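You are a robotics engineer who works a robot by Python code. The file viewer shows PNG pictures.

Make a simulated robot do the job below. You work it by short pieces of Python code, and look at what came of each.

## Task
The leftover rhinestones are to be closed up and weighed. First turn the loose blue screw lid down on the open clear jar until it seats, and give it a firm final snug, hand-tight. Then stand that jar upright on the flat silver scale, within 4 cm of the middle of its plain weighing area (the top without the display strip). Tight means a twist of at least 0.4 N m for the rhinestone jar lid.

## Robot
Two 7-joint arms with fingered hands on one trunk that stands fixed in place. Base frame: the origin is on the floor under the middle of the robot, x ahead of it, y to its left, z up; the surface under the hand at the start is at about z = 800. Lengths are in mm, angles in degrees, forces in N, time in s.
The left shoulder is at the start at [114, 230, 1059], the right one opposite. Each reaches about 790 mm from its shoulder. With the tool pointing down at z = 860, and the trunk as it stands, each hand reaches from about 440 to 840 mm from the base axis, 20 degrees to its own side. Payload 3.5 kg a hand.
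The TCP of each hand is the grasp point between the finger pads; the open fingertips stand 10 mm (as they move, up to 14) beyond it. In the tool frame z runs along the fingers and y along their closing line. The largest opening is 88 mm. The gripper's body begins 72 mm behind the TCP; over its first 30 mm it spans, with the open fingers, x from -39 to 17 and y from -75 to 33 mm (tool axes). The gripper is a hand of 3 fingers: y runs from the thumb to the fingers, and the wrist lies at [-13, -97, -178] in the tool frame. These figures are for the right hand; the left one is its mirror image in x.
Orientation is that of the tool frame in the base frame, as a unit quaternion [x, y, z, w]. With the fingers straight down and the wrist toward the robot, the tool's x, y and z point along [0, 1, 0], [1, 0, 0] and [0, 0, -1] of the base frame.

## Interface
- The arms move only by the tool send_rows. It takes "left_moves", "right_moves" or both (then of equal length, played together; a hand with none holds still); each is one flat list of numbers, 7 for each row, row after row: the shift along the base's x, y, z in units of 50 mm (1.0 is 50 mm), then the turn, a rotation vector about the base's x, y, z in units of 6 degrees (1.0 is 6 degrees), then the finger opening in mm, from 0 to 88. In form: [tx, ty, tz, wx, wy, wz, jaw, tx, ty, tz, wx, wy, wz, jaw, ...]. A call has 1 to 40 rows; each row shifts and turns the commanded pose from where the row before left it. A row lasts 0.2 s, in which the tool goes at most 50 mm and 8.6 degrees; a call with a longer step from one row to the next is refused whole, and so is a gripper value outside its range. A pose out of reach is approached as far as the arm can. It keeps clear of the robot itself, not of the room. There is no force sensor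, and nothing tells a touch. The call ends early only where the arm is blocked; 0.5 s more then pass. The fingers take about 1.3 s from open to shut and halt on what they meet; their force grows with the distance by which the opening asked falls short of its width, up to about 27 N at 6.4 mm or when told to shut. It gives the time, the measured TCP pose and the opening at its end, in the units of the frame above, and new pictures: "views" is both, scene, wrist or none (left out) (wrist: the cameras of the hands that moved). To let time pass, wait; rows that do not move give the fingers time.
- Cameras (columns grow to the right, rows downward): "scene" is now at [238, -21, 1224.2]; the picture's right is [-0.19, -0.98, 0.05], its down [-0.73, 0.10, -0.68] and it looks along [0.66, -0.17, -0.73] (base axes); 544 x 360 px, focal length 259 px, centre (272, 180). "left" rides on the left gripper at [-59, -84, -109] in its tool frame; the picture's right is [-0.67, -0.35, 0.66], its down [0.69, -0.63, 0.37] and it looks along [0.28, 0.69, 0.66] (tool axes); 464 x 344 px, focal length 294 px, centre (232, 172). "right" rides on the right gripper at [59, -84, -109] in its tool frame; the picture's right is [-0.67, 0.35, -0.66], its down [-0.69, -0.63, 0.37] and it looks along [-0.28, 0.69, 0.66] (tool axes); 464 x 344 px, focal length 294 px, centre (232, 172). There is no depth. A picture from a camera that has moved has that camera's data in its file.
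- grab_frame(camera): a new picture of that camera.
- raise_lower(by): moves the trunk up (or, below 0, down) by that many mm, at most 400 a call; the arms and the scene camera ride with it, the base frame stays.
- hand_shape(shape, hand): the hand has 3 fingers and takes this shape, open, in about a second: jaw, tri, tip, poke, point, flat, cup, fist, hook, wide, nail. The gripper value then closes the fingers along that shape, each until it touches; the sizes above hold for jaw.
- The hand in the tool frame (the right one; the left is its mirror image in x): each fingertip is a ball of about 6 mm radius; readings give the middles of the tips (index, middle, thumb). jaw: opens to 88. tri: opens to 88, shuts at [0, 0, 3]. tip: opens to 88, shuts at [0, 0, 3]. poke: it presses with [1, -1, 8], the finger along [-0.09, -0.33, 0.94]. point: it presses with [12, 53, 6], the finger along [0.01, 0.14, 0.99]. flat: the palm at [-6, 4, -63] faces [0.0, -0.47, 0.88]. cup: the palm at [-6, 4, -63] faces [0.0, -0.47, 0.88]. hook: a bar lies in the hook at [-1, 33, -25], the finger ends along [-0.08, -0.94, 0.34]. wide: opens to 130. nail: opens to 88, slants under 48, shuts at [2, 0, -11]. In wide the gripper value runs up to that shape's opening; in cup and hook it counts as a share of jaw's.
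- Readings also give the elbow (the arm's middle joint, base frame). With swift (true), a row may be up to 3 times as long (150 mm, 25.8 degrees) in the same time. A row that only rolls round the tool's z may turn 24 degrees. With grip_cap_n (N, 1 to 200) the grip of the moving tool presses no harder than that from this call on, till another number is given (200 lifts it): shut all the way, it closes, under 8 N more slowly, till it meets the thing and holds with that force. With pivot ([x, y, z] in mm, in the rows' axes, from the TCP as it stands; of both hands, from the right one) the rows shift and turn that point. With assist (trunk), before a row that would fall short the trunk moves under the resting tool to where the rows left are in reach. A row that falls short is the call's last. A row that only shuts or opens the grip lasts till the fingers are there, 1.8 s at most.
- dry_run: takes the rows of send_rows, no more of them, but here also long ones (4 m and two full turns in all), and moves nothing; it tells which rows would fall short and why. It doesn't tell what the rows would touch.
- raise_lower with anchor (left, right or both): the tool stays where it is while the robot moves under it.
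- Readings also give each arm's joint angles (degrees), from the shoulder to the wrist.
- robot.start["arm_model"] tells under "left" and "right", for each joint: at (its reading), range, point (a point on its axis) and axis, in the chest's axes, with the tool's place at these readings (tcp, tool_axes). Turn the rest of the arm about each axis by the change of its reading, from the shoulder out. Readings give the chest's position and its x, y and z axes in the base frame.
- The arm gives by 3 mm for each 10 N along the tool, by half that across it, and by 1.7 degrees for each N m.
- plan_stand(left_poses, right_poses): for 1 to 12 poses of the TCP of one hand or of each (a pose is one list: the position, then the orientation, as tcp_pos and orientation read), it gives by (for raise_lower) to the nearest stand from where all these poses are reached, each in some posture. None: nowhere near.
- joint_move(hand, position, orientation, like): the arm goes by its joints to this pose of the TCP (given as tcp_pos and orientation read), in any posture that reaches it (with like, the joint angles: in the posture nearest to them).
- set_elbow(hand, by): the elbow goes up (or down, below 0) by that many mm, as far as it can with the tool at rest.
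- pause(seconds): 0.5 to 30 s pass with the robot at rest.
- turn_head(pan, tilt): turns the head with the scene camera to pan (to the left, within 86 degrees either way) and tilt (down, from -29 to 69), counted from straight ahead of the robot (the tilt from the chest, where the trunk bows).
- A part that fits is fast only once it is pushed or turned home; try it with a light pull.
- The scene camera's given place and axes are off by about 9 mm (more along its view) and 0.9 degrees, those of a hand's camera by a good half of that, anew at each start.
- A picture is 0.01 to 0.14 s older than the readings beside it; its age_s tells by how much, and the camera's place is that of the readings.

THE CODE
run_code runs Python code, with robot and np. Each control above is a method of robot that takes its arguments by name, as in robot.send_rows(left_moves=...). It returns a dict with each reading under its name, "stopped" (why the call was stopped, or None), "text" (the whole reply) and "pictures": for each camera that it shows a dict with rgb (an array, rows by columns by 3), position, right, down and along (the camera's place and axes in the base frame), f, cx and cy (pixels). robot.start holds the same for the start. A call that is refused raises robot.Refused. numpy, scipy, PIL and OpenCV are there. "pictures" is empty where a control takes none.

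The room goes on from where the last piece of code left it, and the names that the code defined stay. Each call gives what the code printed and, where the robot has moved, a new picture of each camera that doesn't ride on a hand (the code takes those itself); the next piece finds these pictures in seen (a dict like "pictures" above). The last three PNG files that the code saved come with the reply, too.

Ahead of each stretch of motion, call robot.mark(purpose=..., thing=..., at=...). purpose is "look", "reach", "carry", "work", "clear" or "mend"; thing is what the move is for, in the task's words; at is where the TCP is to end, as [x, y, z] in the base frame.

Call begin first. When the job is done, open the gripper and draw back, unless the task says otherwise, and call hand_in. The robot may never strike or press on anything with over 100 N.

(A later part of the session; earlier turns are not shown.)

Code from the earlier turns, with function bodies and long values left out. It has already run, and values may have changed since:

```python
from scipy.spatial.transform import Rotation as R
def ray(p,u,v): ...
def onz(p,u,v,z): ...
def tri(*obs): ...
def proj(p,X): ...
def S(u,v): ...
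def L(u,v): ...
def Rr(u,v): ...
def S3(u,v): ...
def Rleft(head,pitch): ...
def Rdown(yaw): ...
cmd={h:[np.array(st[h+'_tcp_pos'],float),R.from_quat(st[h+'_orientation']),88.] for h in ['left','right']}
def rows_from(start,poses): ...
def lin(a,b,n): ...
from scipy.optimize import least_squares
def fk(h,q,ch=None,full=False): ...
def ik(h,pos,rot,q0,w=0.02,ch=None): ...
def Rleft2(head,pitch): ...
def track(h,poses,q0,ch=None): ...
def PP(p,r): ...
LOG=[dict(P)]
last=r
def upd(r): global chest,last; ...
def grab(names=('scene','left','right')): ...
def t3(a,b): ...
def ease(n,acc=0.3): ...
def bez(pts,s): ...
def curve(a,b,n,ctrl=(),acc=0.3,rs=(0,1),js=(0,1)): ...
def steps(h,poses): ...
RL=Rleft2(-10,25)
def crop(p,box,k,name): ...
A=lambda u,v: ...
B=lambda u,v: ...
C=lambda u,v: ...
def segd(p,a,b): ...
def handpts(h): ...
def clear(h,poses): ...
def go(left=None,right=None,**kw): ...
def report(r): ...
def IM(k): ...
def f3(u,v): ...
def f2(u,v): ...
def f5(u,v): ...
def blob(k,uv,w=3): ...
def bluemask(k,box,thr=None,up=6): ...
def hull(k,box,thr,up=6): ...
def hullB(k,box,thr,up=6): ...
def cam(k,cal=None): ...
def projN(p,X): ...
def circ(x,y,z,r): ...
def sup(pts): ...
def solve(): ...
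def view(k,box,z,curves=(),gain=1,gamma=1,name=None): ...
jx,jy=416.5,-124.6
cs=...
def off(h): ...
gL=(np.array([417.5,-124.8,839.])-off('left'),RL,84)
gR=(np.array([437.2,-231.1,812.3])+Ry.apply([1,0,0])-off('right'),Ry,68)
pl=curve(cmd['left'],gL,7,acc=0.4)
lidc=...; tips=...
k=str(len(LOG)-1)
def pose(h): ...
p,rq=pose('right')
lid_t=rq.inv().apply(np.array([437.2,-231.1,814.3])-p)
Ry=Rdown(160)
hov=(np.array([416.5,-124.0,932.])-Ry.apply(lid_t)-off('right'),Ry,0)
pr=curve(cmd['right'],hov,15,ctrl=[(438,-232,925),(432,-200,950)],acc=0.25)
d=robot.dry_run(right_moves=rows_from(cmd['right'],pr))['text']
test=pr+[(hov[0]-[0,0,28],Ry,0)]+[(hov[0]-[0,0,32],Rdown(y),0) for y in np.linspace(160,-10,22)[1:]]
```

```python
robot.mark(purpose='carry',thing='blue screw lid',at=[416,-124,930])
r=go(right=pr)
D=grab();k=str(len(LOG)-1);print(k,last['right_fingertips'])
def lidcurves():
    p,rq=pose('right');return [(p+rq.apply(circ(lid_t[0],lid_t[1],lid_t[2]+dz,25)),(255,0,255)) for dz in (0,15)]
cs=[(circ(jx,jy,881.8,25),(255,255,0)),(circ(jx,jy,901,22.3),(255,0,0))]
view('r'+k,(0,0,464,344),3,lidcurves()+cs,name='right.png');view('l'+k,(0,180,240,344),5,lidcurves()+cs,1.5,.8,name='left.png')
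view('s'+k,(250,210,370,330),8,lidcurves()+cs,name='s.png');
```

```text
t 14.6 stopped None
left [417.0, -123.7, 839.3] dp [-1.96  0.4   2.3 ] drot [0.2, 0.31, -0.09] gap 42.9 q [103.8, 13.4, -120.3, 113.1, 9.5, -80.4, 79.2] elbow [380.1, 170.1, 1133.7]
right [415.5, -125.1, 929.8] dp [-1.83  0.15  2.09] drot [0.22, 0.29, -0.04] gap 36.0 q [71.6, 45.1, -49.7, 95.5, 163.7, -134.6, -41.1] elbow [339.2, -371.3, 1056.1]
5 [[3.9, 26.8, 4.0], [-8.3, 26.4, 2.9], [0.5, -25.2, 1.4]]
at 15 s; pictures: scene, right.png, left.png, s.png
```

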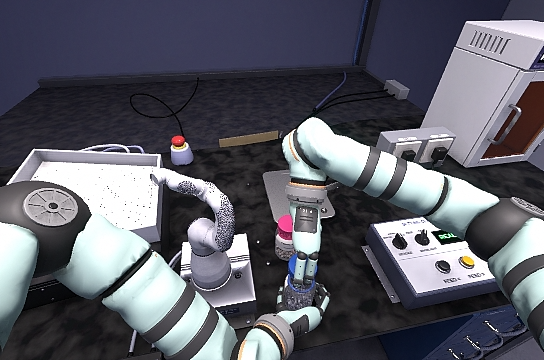

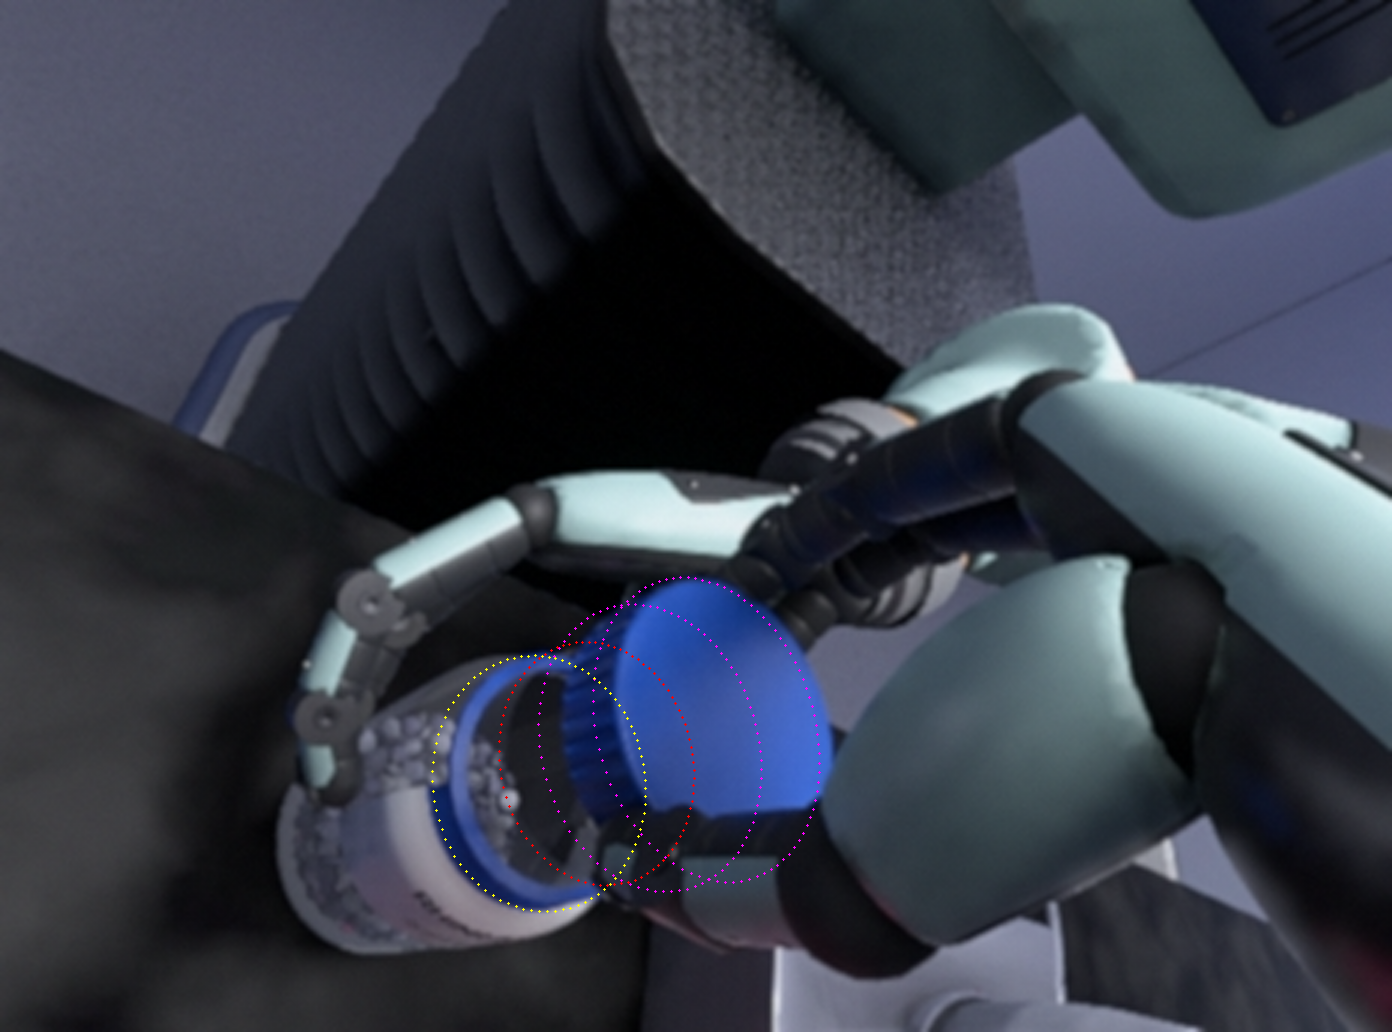

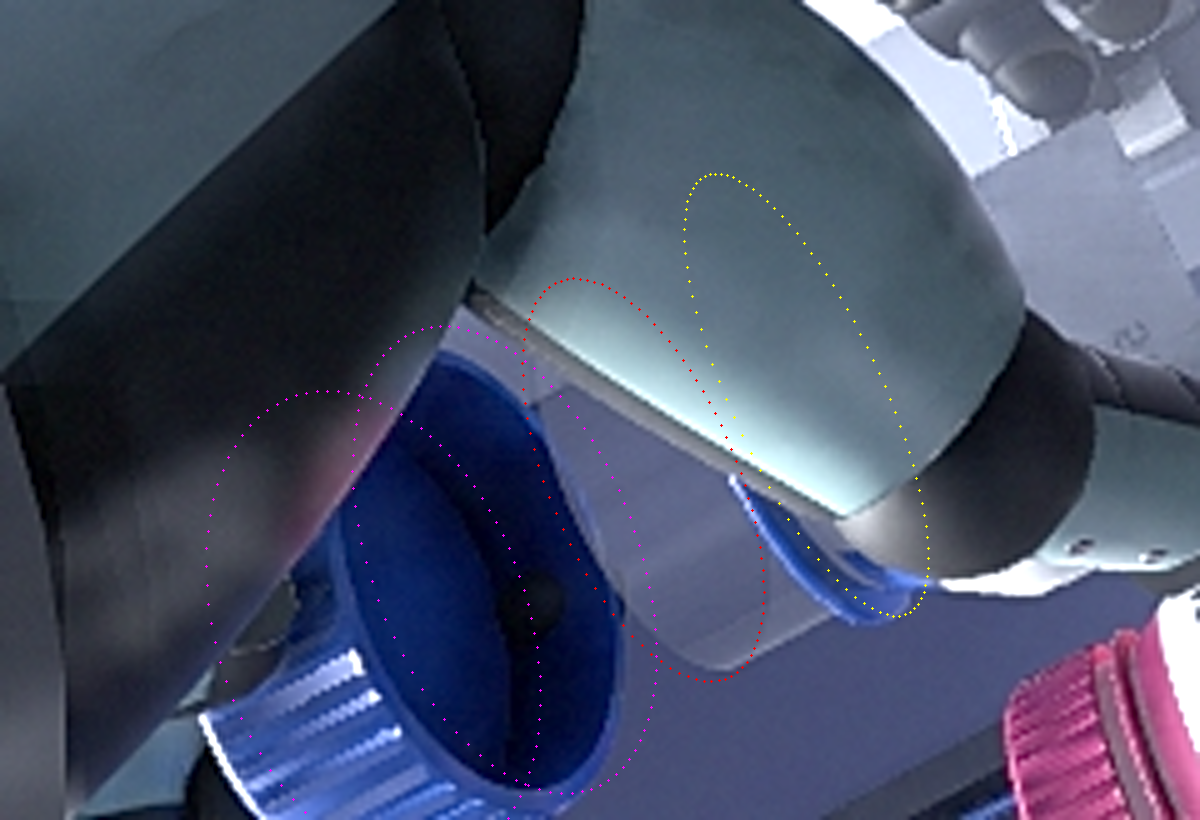

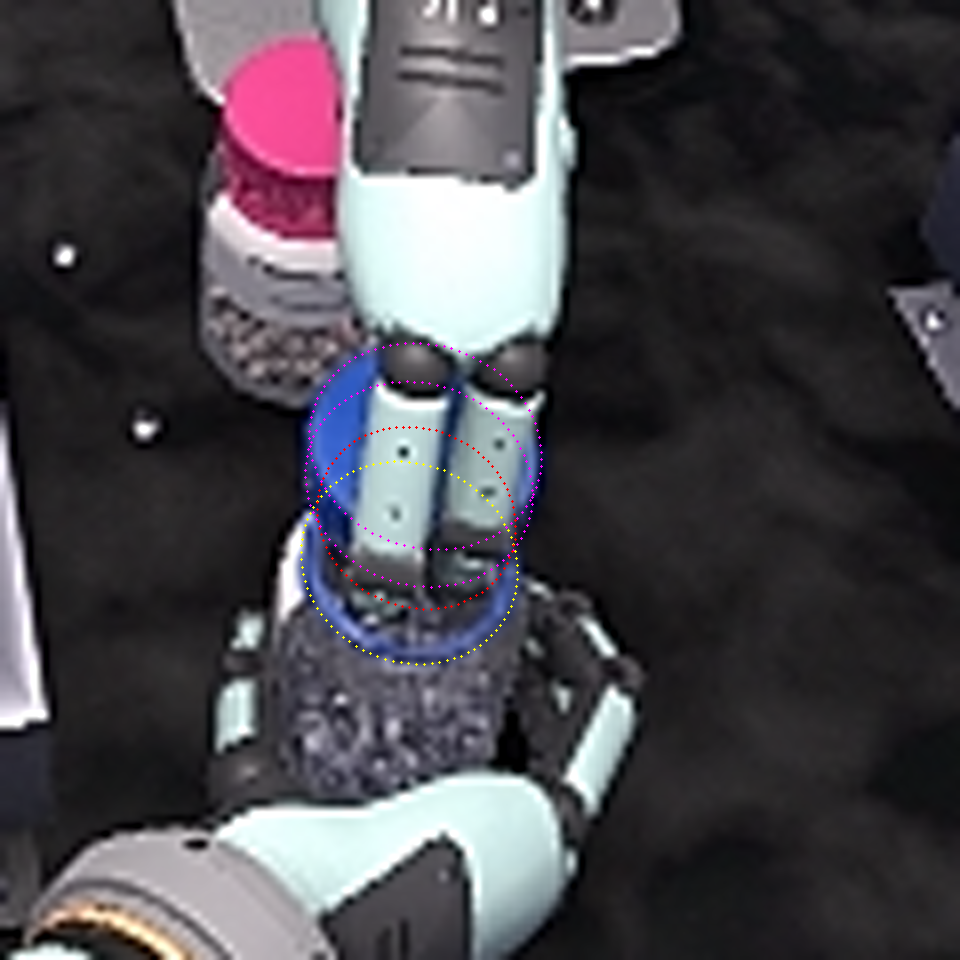

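```python
for i in range(1,len(LOG)):
  for h in ('left','right'):
    s=LOG[i]['state'];p=np.array(s[h+'_tcp_pos']);rq=R.from_quat(s[h+'_orientation']);c=LOG[i][h]
    M=rq.inv().as_matrix()@np.c_[c['right'],c['down'],c['along']]
    if i==1: globals()['M0'+h]=M
    print(i,h,rq.inv().apply(c['position']-p),R.from_matrix(M@globals()['M0'+h].T).as_rotvec(degrees=True),s[h+'_finger_gap'],s[h+'_fingertips'])
print(last['text'])
view('l5',(0,0,464,344),3,name='left.png');
```

```text
1 left [ -57.8   -85.01 -108.56] [-0. -0.  0.] 87.6 [[-5.0, 48.9, 2.3], [9.0, 49.9, 2.2], [-0.3, -49.4, 0.6]]
1 right [  59.35  -84.56 -109.26] [0. 0. 0.] 87.4 [[5.1, 49.5, 2.2], [-8.2, 50.0, 3.4], [0.8, -50.4, 1.7]]
2 left [ -59.38  -84.76 -110.4 ] [-0.01 -0.06 -0.13] 87.6 [[-5.0, 48.9, 2.3], [9.0, 49.9, 2.2], [-0.3, -49.4, 0.6]]
2 right [  60.66  -83.6  -108.84] [ 0.11 -0.01  0.08] 73.6 [[6.1, 43.5, 3.1], [-9.8, 44.3, 2.0], [0.6, -45.1, 2.5]]
3 left [ -59.37  -84.44 -109.21] [-0.    0.08 -0.26] 78.5 [[-5.6, 47.9, 1.9], [8.8, 48.1, 3.0], [-0.3, -48.5, 1.7]]
3 right [  61.92  -84.47 -108.99] [0.05 0.01 0.01] 66.4 [[5.3, 40.6, 2.9], [-8.9, 40.5, 3.2], [0.4, -40.5, 2.3]]
4 left [ -59.46  -84.44 -109.17] [ 0.02  0.09 -0.26] 50.8 [[-5.0, 30.7, 3.3], [9.0, 32.3, 3.2], [-0.1, -31.8, 3.2]]
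4 right [  61.94  -84.41 -109.15] [0.09 0.07 0.02] 37.8 [[6.7, 27.6, 3.4], [-9.6, 28.2, 3.6], [-0.3, -25.8, 2.4]]
5 left [ -59.5   -84.33 -109.24] [ 0.01  0.07 -0.27] 42.9 [[-5.2, 30.9, 3.3], [9.0, 31.3, 2.9], [0.6, -30.9, 2.8]]
5 right [  59.46  -82.95 -109.71] [-0.05 -0.06  0.  ] 36.0 [[3.9, 26.8, 4.0], [-8.3, 26.4, 2.9], [0.5, -25.2, 1.4]]
time: 14.6
left_tcp_pos: [417.0, -123.7, 839.3]
left_orientation: [0.842, -0.075, 0.533, 0.046]
left_finger_gap: 42.9
left_shape: jaw
left_fingertips: [[-5.2, 30.9, 3.3], [9.0, 31.3, 2.9], [0.6, -30.9, 2.8]]
left_joint angles: [103.8, 13.4, -120.3, 113.1, 9.5, -80.4, 79.2]
left_elbow: [380.1, 170.1, 1133.7]
right_tcp_pos: [415.5, -125.1, 929.8]
right_orientation: [-0.573, 0.819, 0.003, -0.001]
right_finger_gap: 36.0
right_shape: jaw
right_fingertips: [[3.9, 26.8, 4.0], [-8.3, 26.4, 2.9], [0.5, -25.2, 1.4]]
right_joint angles: [71.6, 45.1, -49.7, 95.5, 163.7, -134.6, -41.1]
right_elbow: [339.2, -371.3, 1056.1]
right joints allow a turn about the tool's z of: [180.0, 0.0]
trunk travel left (down, up): [-205.0, 250.0]
chest position: [23.7, -0.7, 1127.2]
chest axes: [[0.9858, 0.0001, -0.1681], [0.0, 1.0, 0.0008], [0.1681, -0.0008, 0.9858]]
head pan, tilt: [-11.2, 30.7]
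at 15 s; pictures: left.png
```

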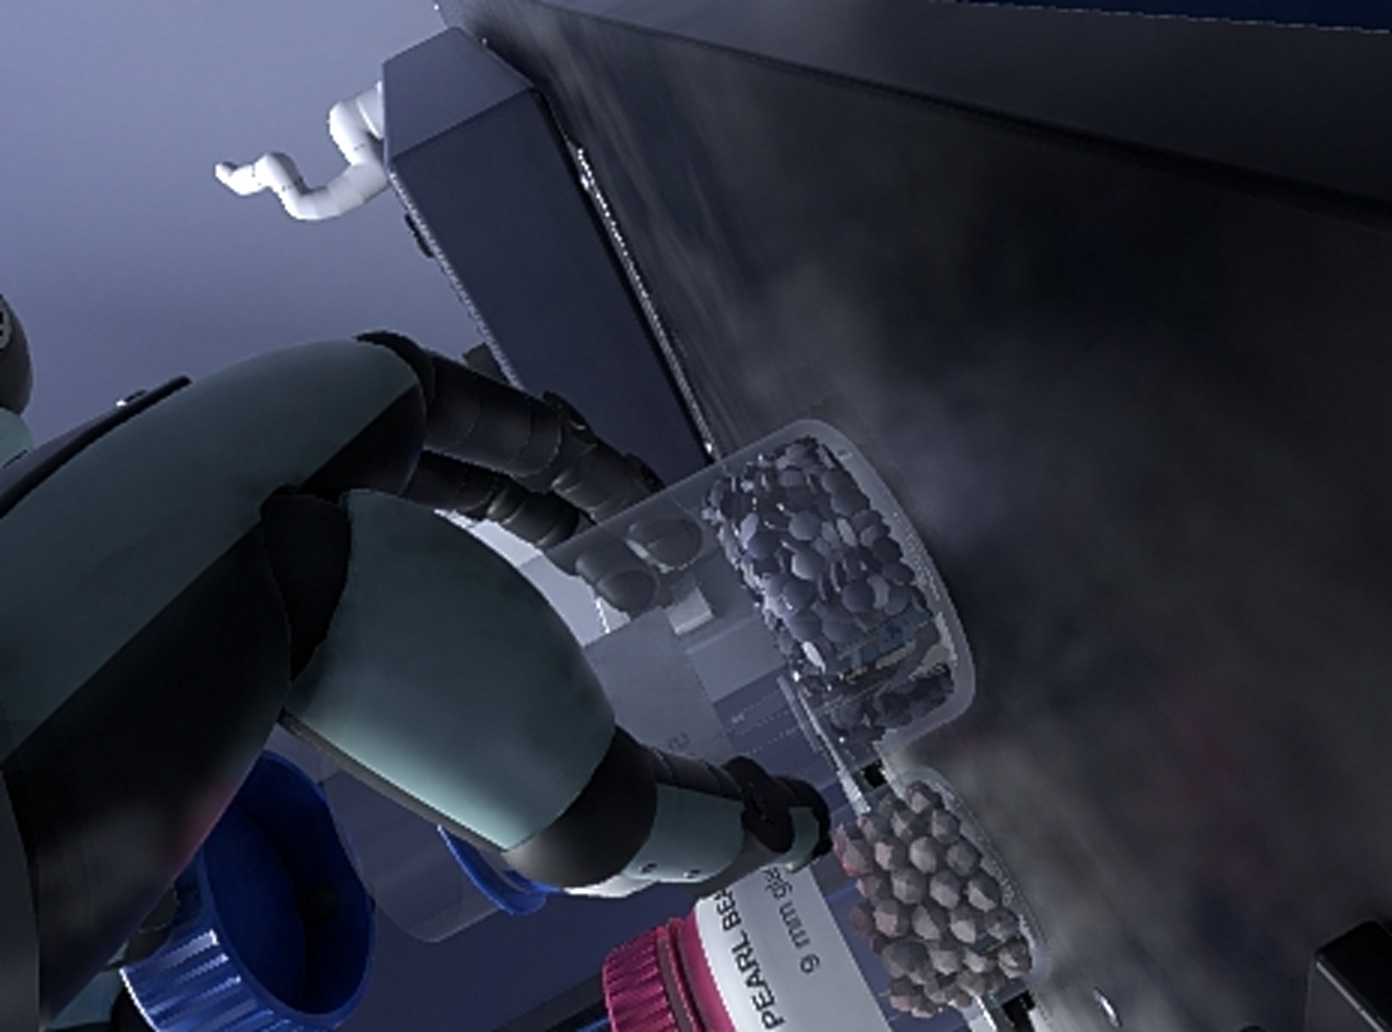

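```python
view('l5',(30,230,200,344),8,gain=2,gamma=.7,name='left.png');view('r5',(130,180,290,315),8,gain=1.2,name='right.png');view('s5',(280,245,325,300),18,gain=1.2,name='s.png');
```

```text
at 15 s; pictures: left.png, right.png, s.png
```

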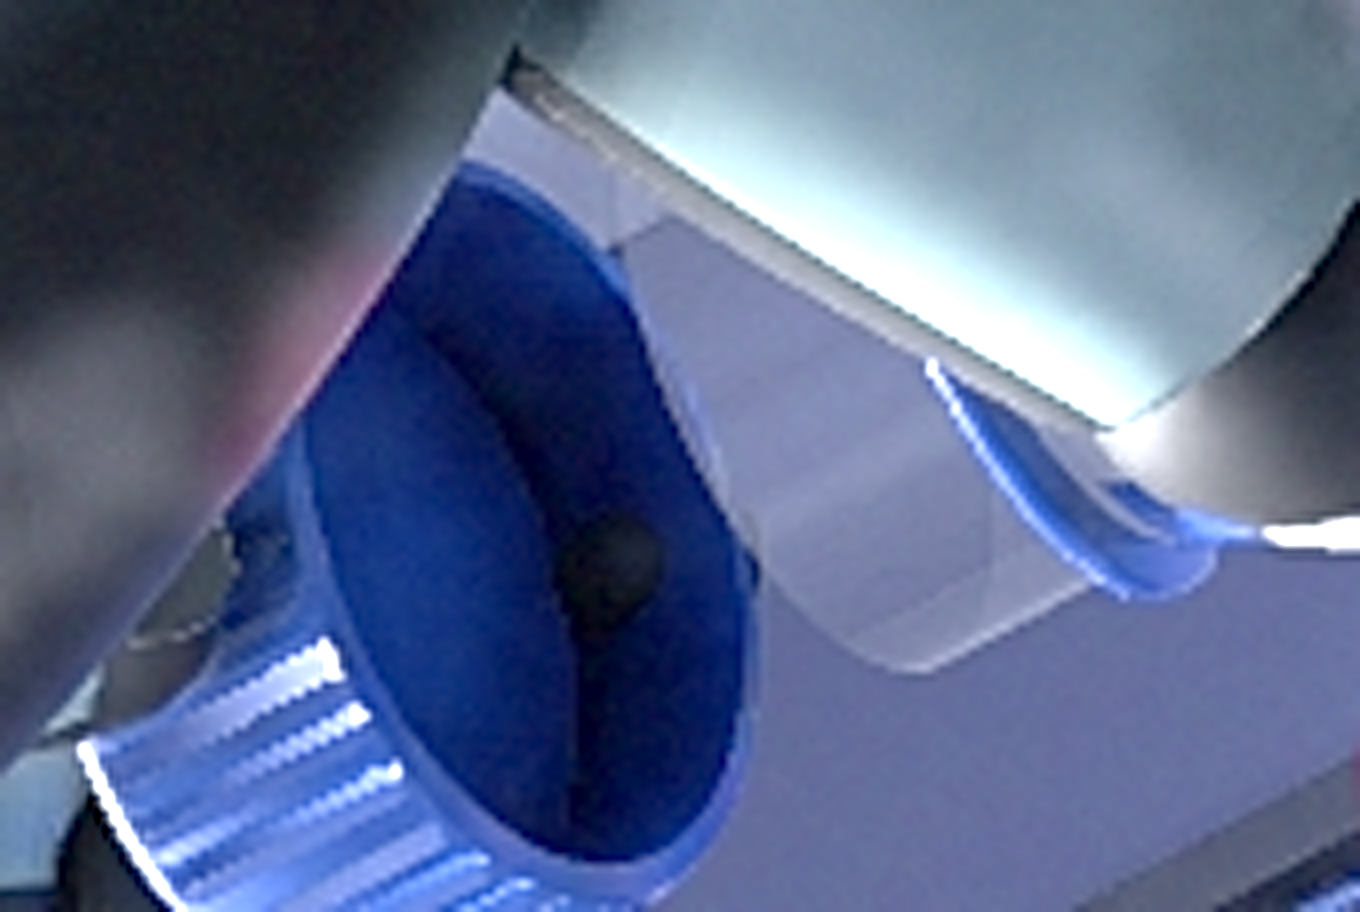

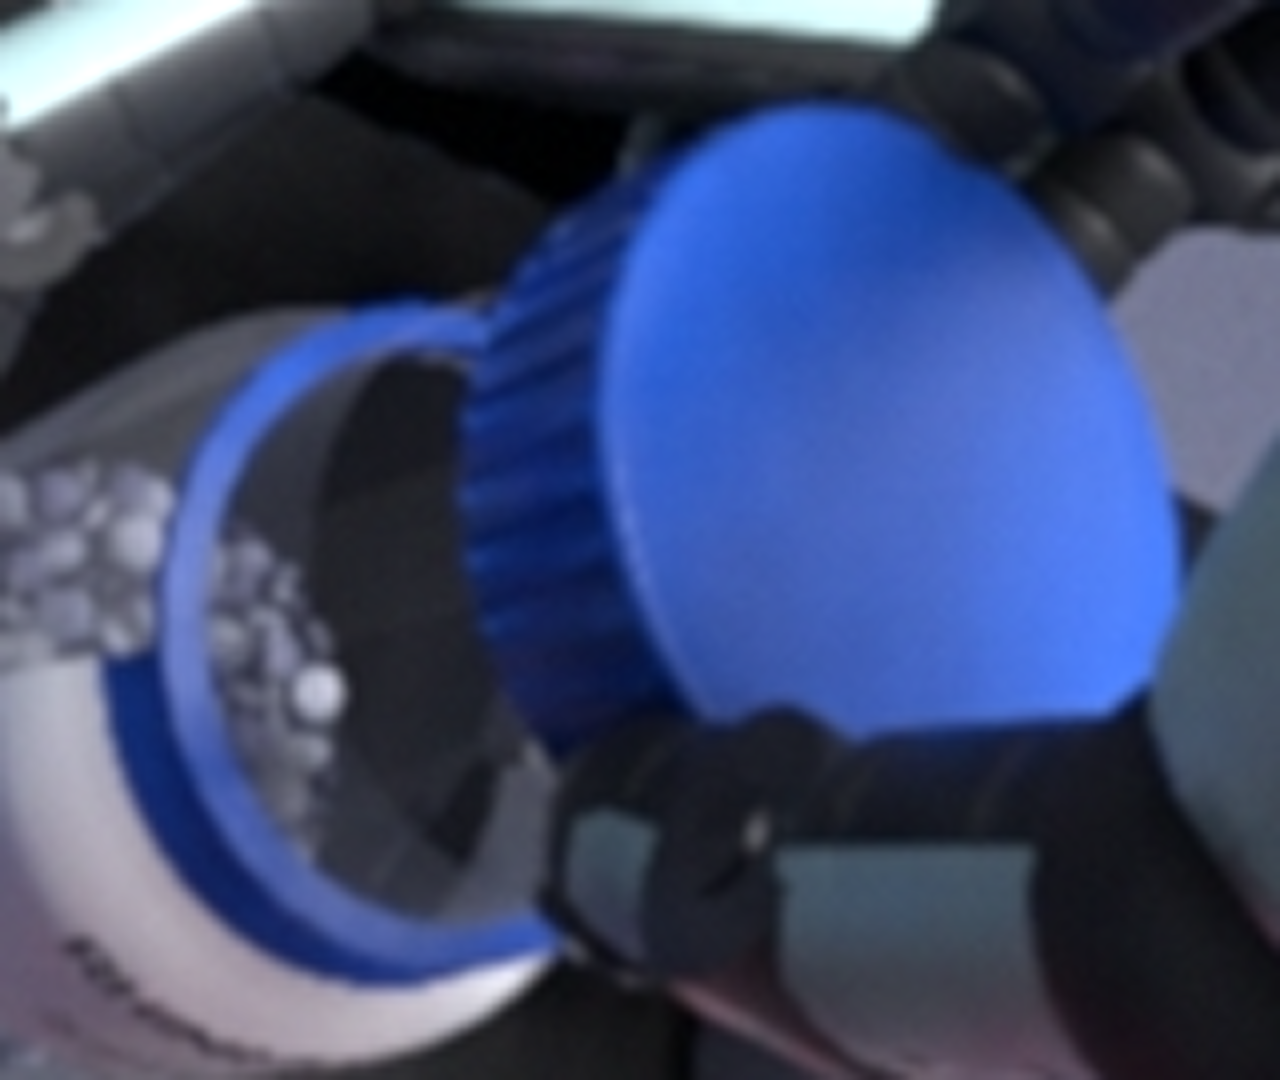

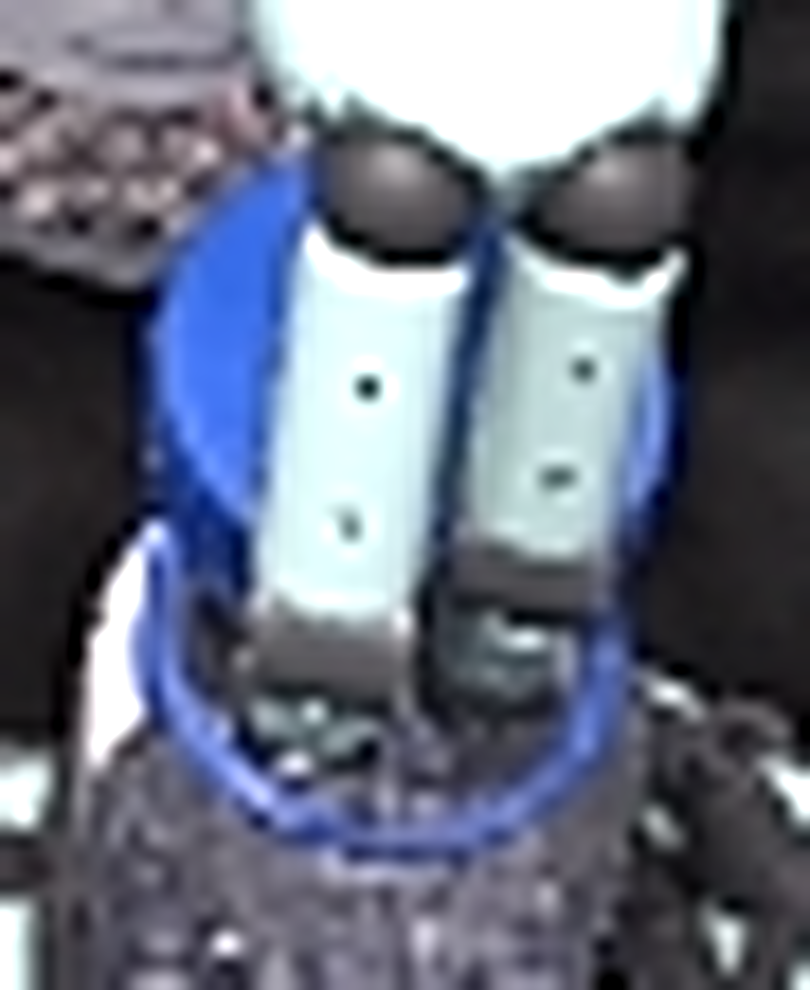

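```python
def cv(pts,box,z): return (np.array(pts,float)+.5)/z-.5+np.array(box)
Lb=lambda p:cv(p,(30,230),8);Rb=lambda p:cv(p,(130,180),8);Sb=lambda p:cv(p,(280,245),18)
OBS=[('l5','lidin',Lb([(465,180),(530,208),(590,260),(630,312),(747,620),(742,710),(715,795),(670,845),(615,862),(545,845),(470,780),(410,700),(360,615),(325,525),(307,430)])),
('l5','lidbot',Lb([(470,163),(540,195),(605,252),(762,620),(757,720),(730,820),(680,885),(292,480),(310,580)])),
('l5','lidtop',Lb([(80,750),(115,820),(170,905)])),
('l5','neck',Lb([(610,175),(618,260),(640,335),(675,420),(720,505),(775,585),(850,650),(910,672)])),
('l5','ring',Lb([(930,372),(975,455),(1030,525),(1090,583),(1135,600)])),
('r5','lidtop',Rb([(600,400),(612,290),(650,190),(730,125),(820,101),(900,118),(1030,205),(1110,310),(1160,450),(1181,570),(610,520),(645,630),(690,705)])),
('r5','lidbot',Rb([(490,315),(465,400),(460,490),(472,600),(505,695),(545,755),(530,255)])),
('r5','ring',Rb([(400,302),(320,325),(240,385),(185,470),(162,580),(165,680),(200,780),(260,865),(340,930),(420,960),(490,957)])),
('s5','lidtop',Sb([(290,158),(205,215),(160,300),(158,390),(195,475),(245,525),(668,380),(665,460),(635,530)])),
('s5','ring',Sb([(143,640),(160,720),(225,800),(310,848),(400,862),(500,842),(580,785),(620,700),(625,640)])),
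('s4','ring',hullB('s4',(280,258,322,300),140)[0][::1]),
]
from scipy.spatial import ConvexHull
p_=OBS[-1][2];OBS[-1]=('s4','ring',p_[ConvexHull(p_).vertices][::3])
TH2=np.linspace(0,2*np.pi,240,endpoint=False)
def circ2(c,r,tilt=(0,0),dz=0):
    return np.array(c)+R.from_rotvec(np.radians([tilt[0],tilt[1],0])).apply(np.c_[r*np.cos(TH2),r*np.sin(TH2),np.full_like(TH2,dz)])
def sdist(poly,pts):
    a=poly;b=np.roll(poly,-1,0);e=b-a
    t=np.clip(((pts[:,None]-a)*e).sum(2)/(e*e).sum(1),0,1);d=pts[:,None]-a-t[...,None]*e;n=np.linalg.norm(d,axis=2);i=n.argmin(1);j=np.arange(len(pts))
    return n[j,i]*np.sign(e[i,0]*d[j,i,1]-e[i,1]*d[j,i,0])
def fit5():
    ks=['l5','r5','s5']
    def f(x,v=False):
        c=x[:3];tl=x[3:5];jxy=x[5:7];zr,zn,rn,ri,rl,hl,rr=x[7:14];res=[]
        C={'lidtop':circ2(c,rl-.5,tl),'lidbot':circ2(c,rl,tl,-hl),'lidin':circ2(c,ri,tl,-hl),'neck':circ2([*jxy,zn],rn),'ring':circ2([*jxy,zr],rr)}
        for k,n,pts in OBS:
            p=cam(k);i=ks.index(k if k!='s4' else 's5');p['position']=p['position']+x[14+3*i:17+3*i]
            e=sdist(projN(p,C[n]),pts);res.append(e/.6)
            if v: print(k,n,e.mean().round(2),e.std().round(2))
        res+=[x[14:]/1.5,tl/3,[(rl-25.05)/.3,(hl-15)/.6,(rr-25)/.3,(zr-881.8)/1.5]]
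        return np.concatenate(res)
    s=least_squares(f,np.r_[416.5,-124,932,0,0,416.5,-124.6,881.8,901,22.3,23,25,15,25,np.zeros(9)],loss='soft_l1');f(s.x,True)
    cov=np.linalg.inv(s.jac.T@s.jac);x=s.x
    print('lid top',x[:3],'tilt',x[3:5],np.sqrt(np.diag(cov))[3:5],'jar',x[5:7],'zr,zn,rn,ri,rl,hl,rr',x[7:14],'cam',x[14:])
    print('lid-jar',x[:2]-x[5:7],[np.sqrt(cov[i,i]+cov[i+5,i+5]-2*cov[i,i+5]) for i in (0,1)],'gap',x[2]-x[12]-x[8]);return x
x5=fit5()
```

```text
l5 lidin 0.08 0.56
l5 lidbot 0.54 0.39
l5 lidtop -0.45 0.14
l5 neck -0.02 0.26
l5 ring -0.05 0.26
r5 lidtop 0.52 0.46
r5 lidbot -0.67 0.25
r5 ring -0.11 0.33
s5 lidtop 0.12 0.3
s5 ring -0.02 0.16
s4 ring 0.14 0.21
lid top [ 414.96 -121.93  932.63] tilt [ 0.24 -0.79] [0.5  0.38] jar [ 414.95 -123.3 ] zr,zn,rn,ri,rl,hl,rr [883.   898.01  21.88  22.37  24.97  14.79  24.79] cam [-0.22  0.48 -1.2   0.6  -1.45  0.76 -0.34  0.64 -0.76]
lid-jar [0.02 1.38] [np.float64(0.34119712047556705), np.float64(0.3247219624255712)] gap 19.82073762570826
at 15 s; pictures: none, as the robot has not moved
```

```python
lt=np.array([-3.3,0.7,0.])
AX=cmd['right'][0]+cmd['right'][1].apply(lt)+[0,-1.4,0];Zc=cmd['right'][0][2]-932.6   # commanded z = lid top z + Zc
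def onax(yaw,ztop,j=0,l=None):
    r=Rdown(yaw);p=AX-r.apply(lt if l is None else l);p[2]=ztop+Zc;return (p,r,j)
robot.mark(purpose='carry',thing='blue screw lid',at=[416,-126,904])
r=go(right=[onax(160,z) for z in (929,923,917,913,910,908,906.5)])
def look(zt):
    D=grab();k=str(len(LOG)-1);print('pic',k,last['right_fingertips'])
    cs=[(circ(415.2,-123.8,884.2,24.8),(255,255,0)),(circ(415.2,-123.8,zt+1.2,25),(255,0,255)),(circ(415.2,-123.8,zt+1.2-14.8,25),(255,0,255))]
    view('l'+k,(60,220,260,344),7,cs,gain=2,gamma=.7,name='left.png');view('r'+k,(80,130,340,340),5,gain=1.2,name='right.png')
    return k
look(906.5)
```

```text
t 16.2 stopped None
left [416.8, -123.8, 839.4] dp [-2.16  0.3   2.4 ] drot [0.2, 0.31, -0.09] gap 42.9 q [103.8, 13.4, -120.3, 113.2, 9.4, -80.4, 79.2] elbow [378.3, 173.5, 1133.3]
right [413.4, -127.8, 903.0] dp [-3.93 -1.15  1.39] drot [0.28, 0.2, -0.11] gap 35.7 q [68.0, 43.7, -49.2, 94.9, 159.6, -134.1, -43.3] elbow [335.8, -371.5, 1037.1]
pic 6 [[3.3, 25.6, 3.8], [-8.3, 26.4, 2.9], [-0.4, -26.0, 1.9]]
at 16 s; pictures: scene, left.png, right.png
```

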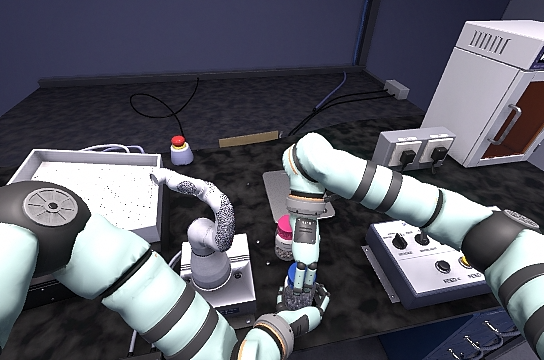

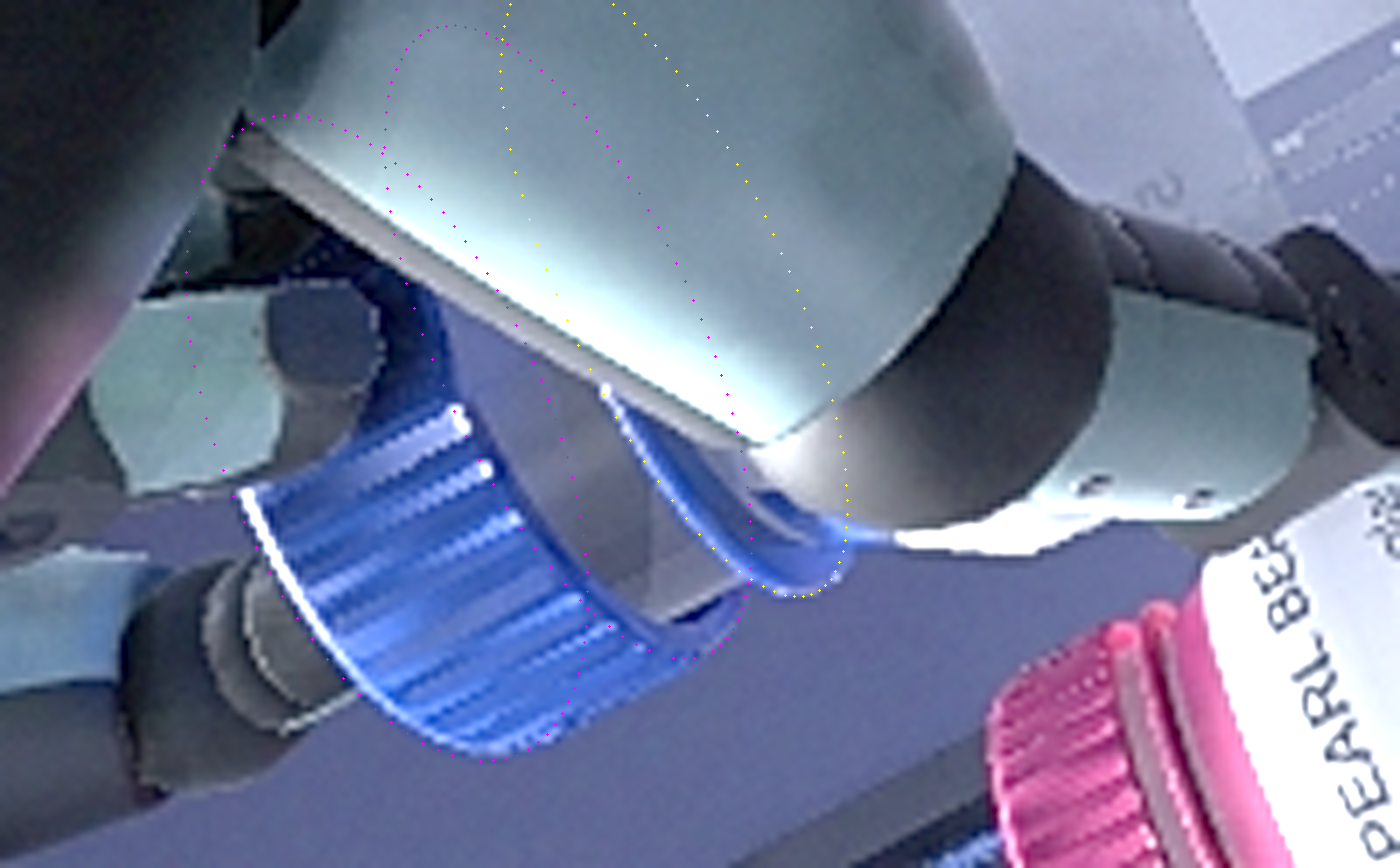

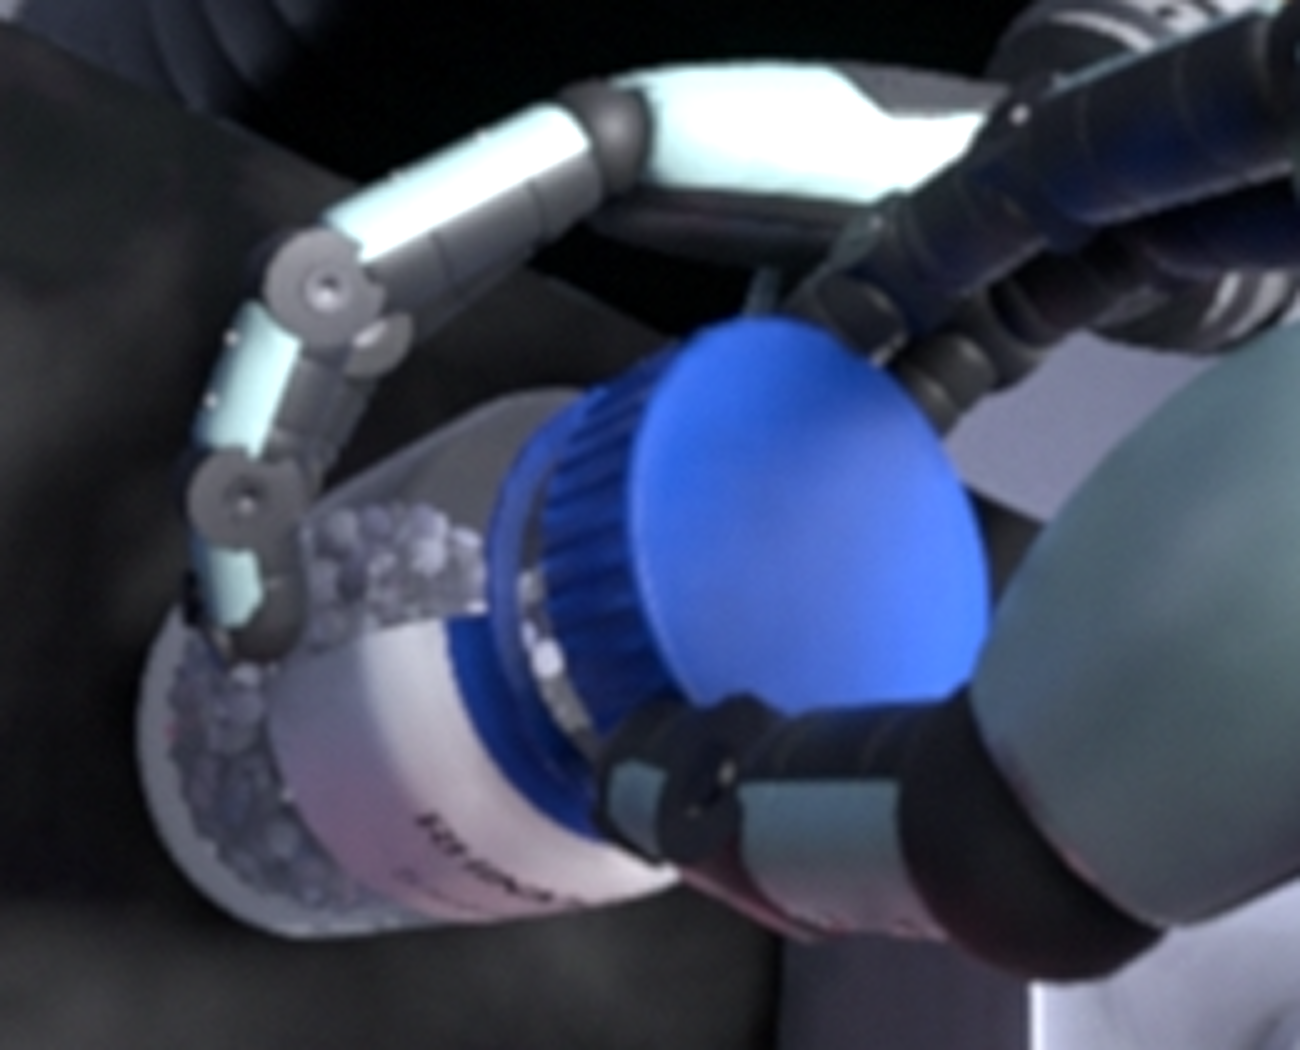

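```python
robot.mark(purpose='carry',thing='blue screw lid',at=[414,-127,899])
r=go(right=[onax(160,z) for z in (904.5,903,901.5)])
look(901.5)
```

```text
t 17.2 stopped None
left [416.7, -123.5, 839.4] dp [-2.26  0.6   2.4 ] drot [0.08, 0.32, 0.1] gap 42.9 q [103.7, 13.4, -120.4, 113.1, 9.4, -80.4, 79.3] elbow [378.3, 173.5, 1133.3]
right [415.6, -126.9, 900.7] dp [-1.73 -0.25  4.09] drot [0.38, 0.26, -0.2] gap 35.3 q [67.7, 43.6, -49.1, 94.8, 159.1, -134.0, -43.5] elbow [333.8, -371.9, 1038.5]
pic 7 [[3.3, 25.6, 3.8], [-8.3, 26.4, 2.9], [-2.3, -25.6, 1.6]]
at 17 s; pictures: scene, left.png, right.png
```

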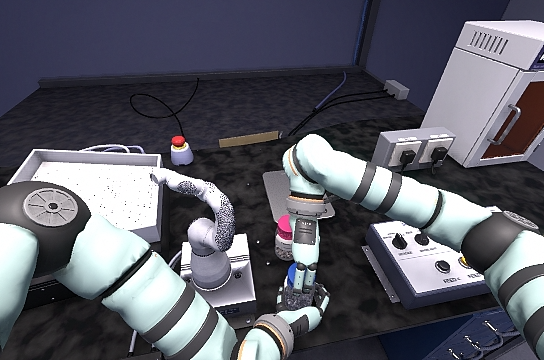

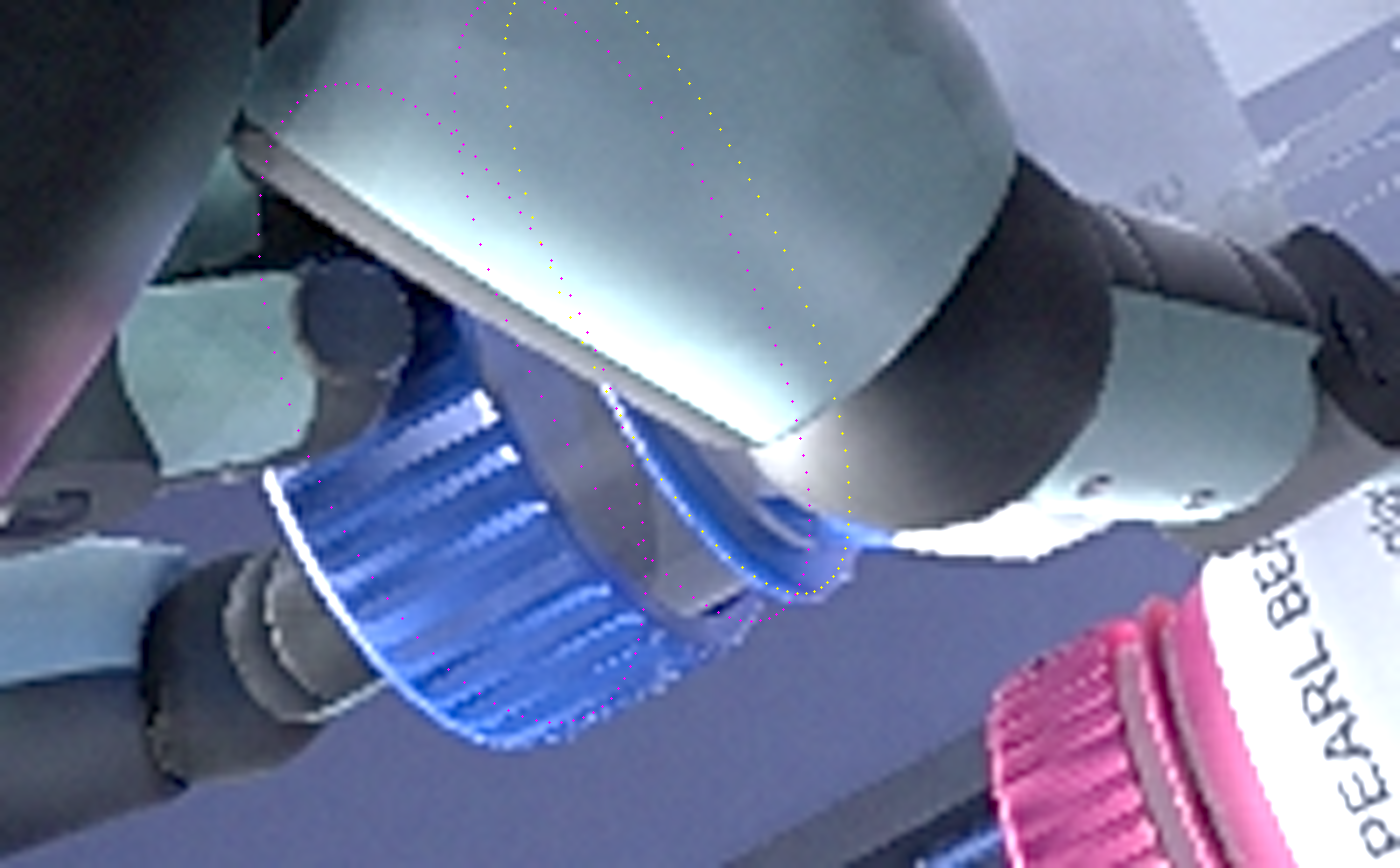

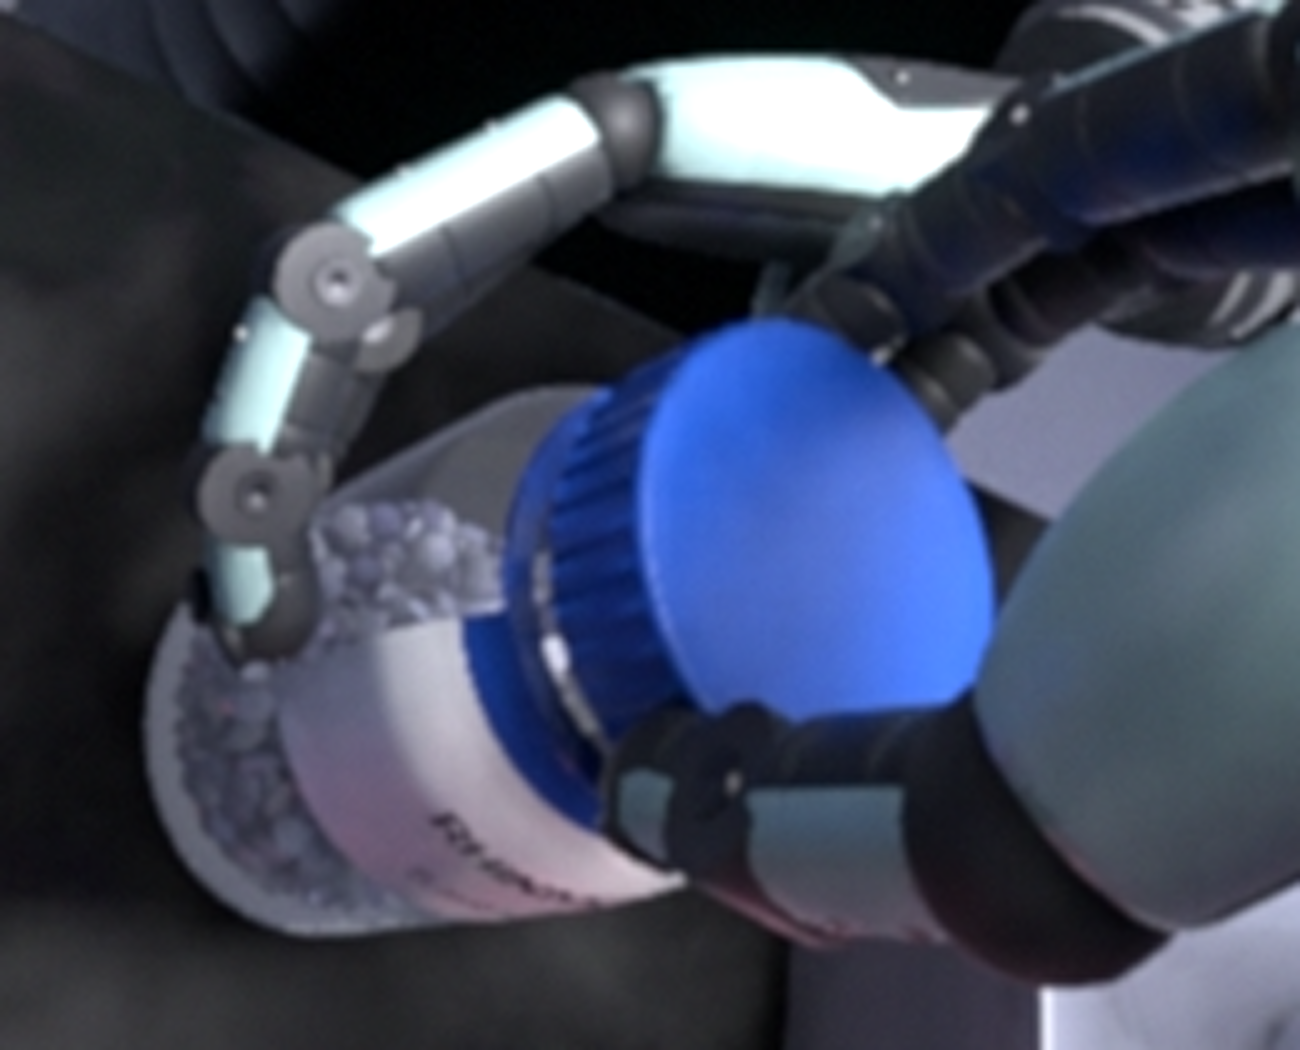

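```python
def stroke(y0,y1,z0,z1,n,j=0,acc=0.1,l=None):
    return [onax(y0+(y1-y0)*s,z0+(z1-z0)*s,j,l) for s in ease(n,acc)]
pr=stroke(160,-5,901.5,900.3,22);print(steps('right',pr))
d=robot.dry_run(right_moves=rows_from(cmd['right'],pr))['text'];print(d)
if d.startswith('every'):
    robot.mark(purpose='work',thing='blue screw lid',at=[415,-121,899])
    r=go(right=pr);look(902.8)
```

```text
(np.float64(0.5), np.float64(8.2))
every row is in reach
right fingertips at the last pose, as now bent (base frame): [[442.0, -118.0, 894.0], [442.0, -131.0, 894.0], [390.0, -119.0, 895.0]]
t 22.0 stopped None
left [416.8, -123.6, 839.4] dp [-2.16  0.5   2.4 ] drot [0.04, 0.33, -0.05] gap 43.1 q [103.9, 13.5, -120.4, 113.1, 9.3, -80.1, 79.2] elbow [378.3, 173.5, 1133.3]
right [416.0, -120.3, 899.5] dp [-1.39 -0.34  4.09] drot [-0.27, -0.72, 0.22] gap 35.2 q [56.9, 46.2, -51.2, 137.4, 85.9, -140.1, 138.0] elbow [299.8, -398.9, 997.8]
pic 8 [[5.8, 26.0, 3.5], [-8.3, 26.4, 2.9], [1.1, -26.4, 2.7]]
at 22 s; pictures: scene, left.png, right.png
```

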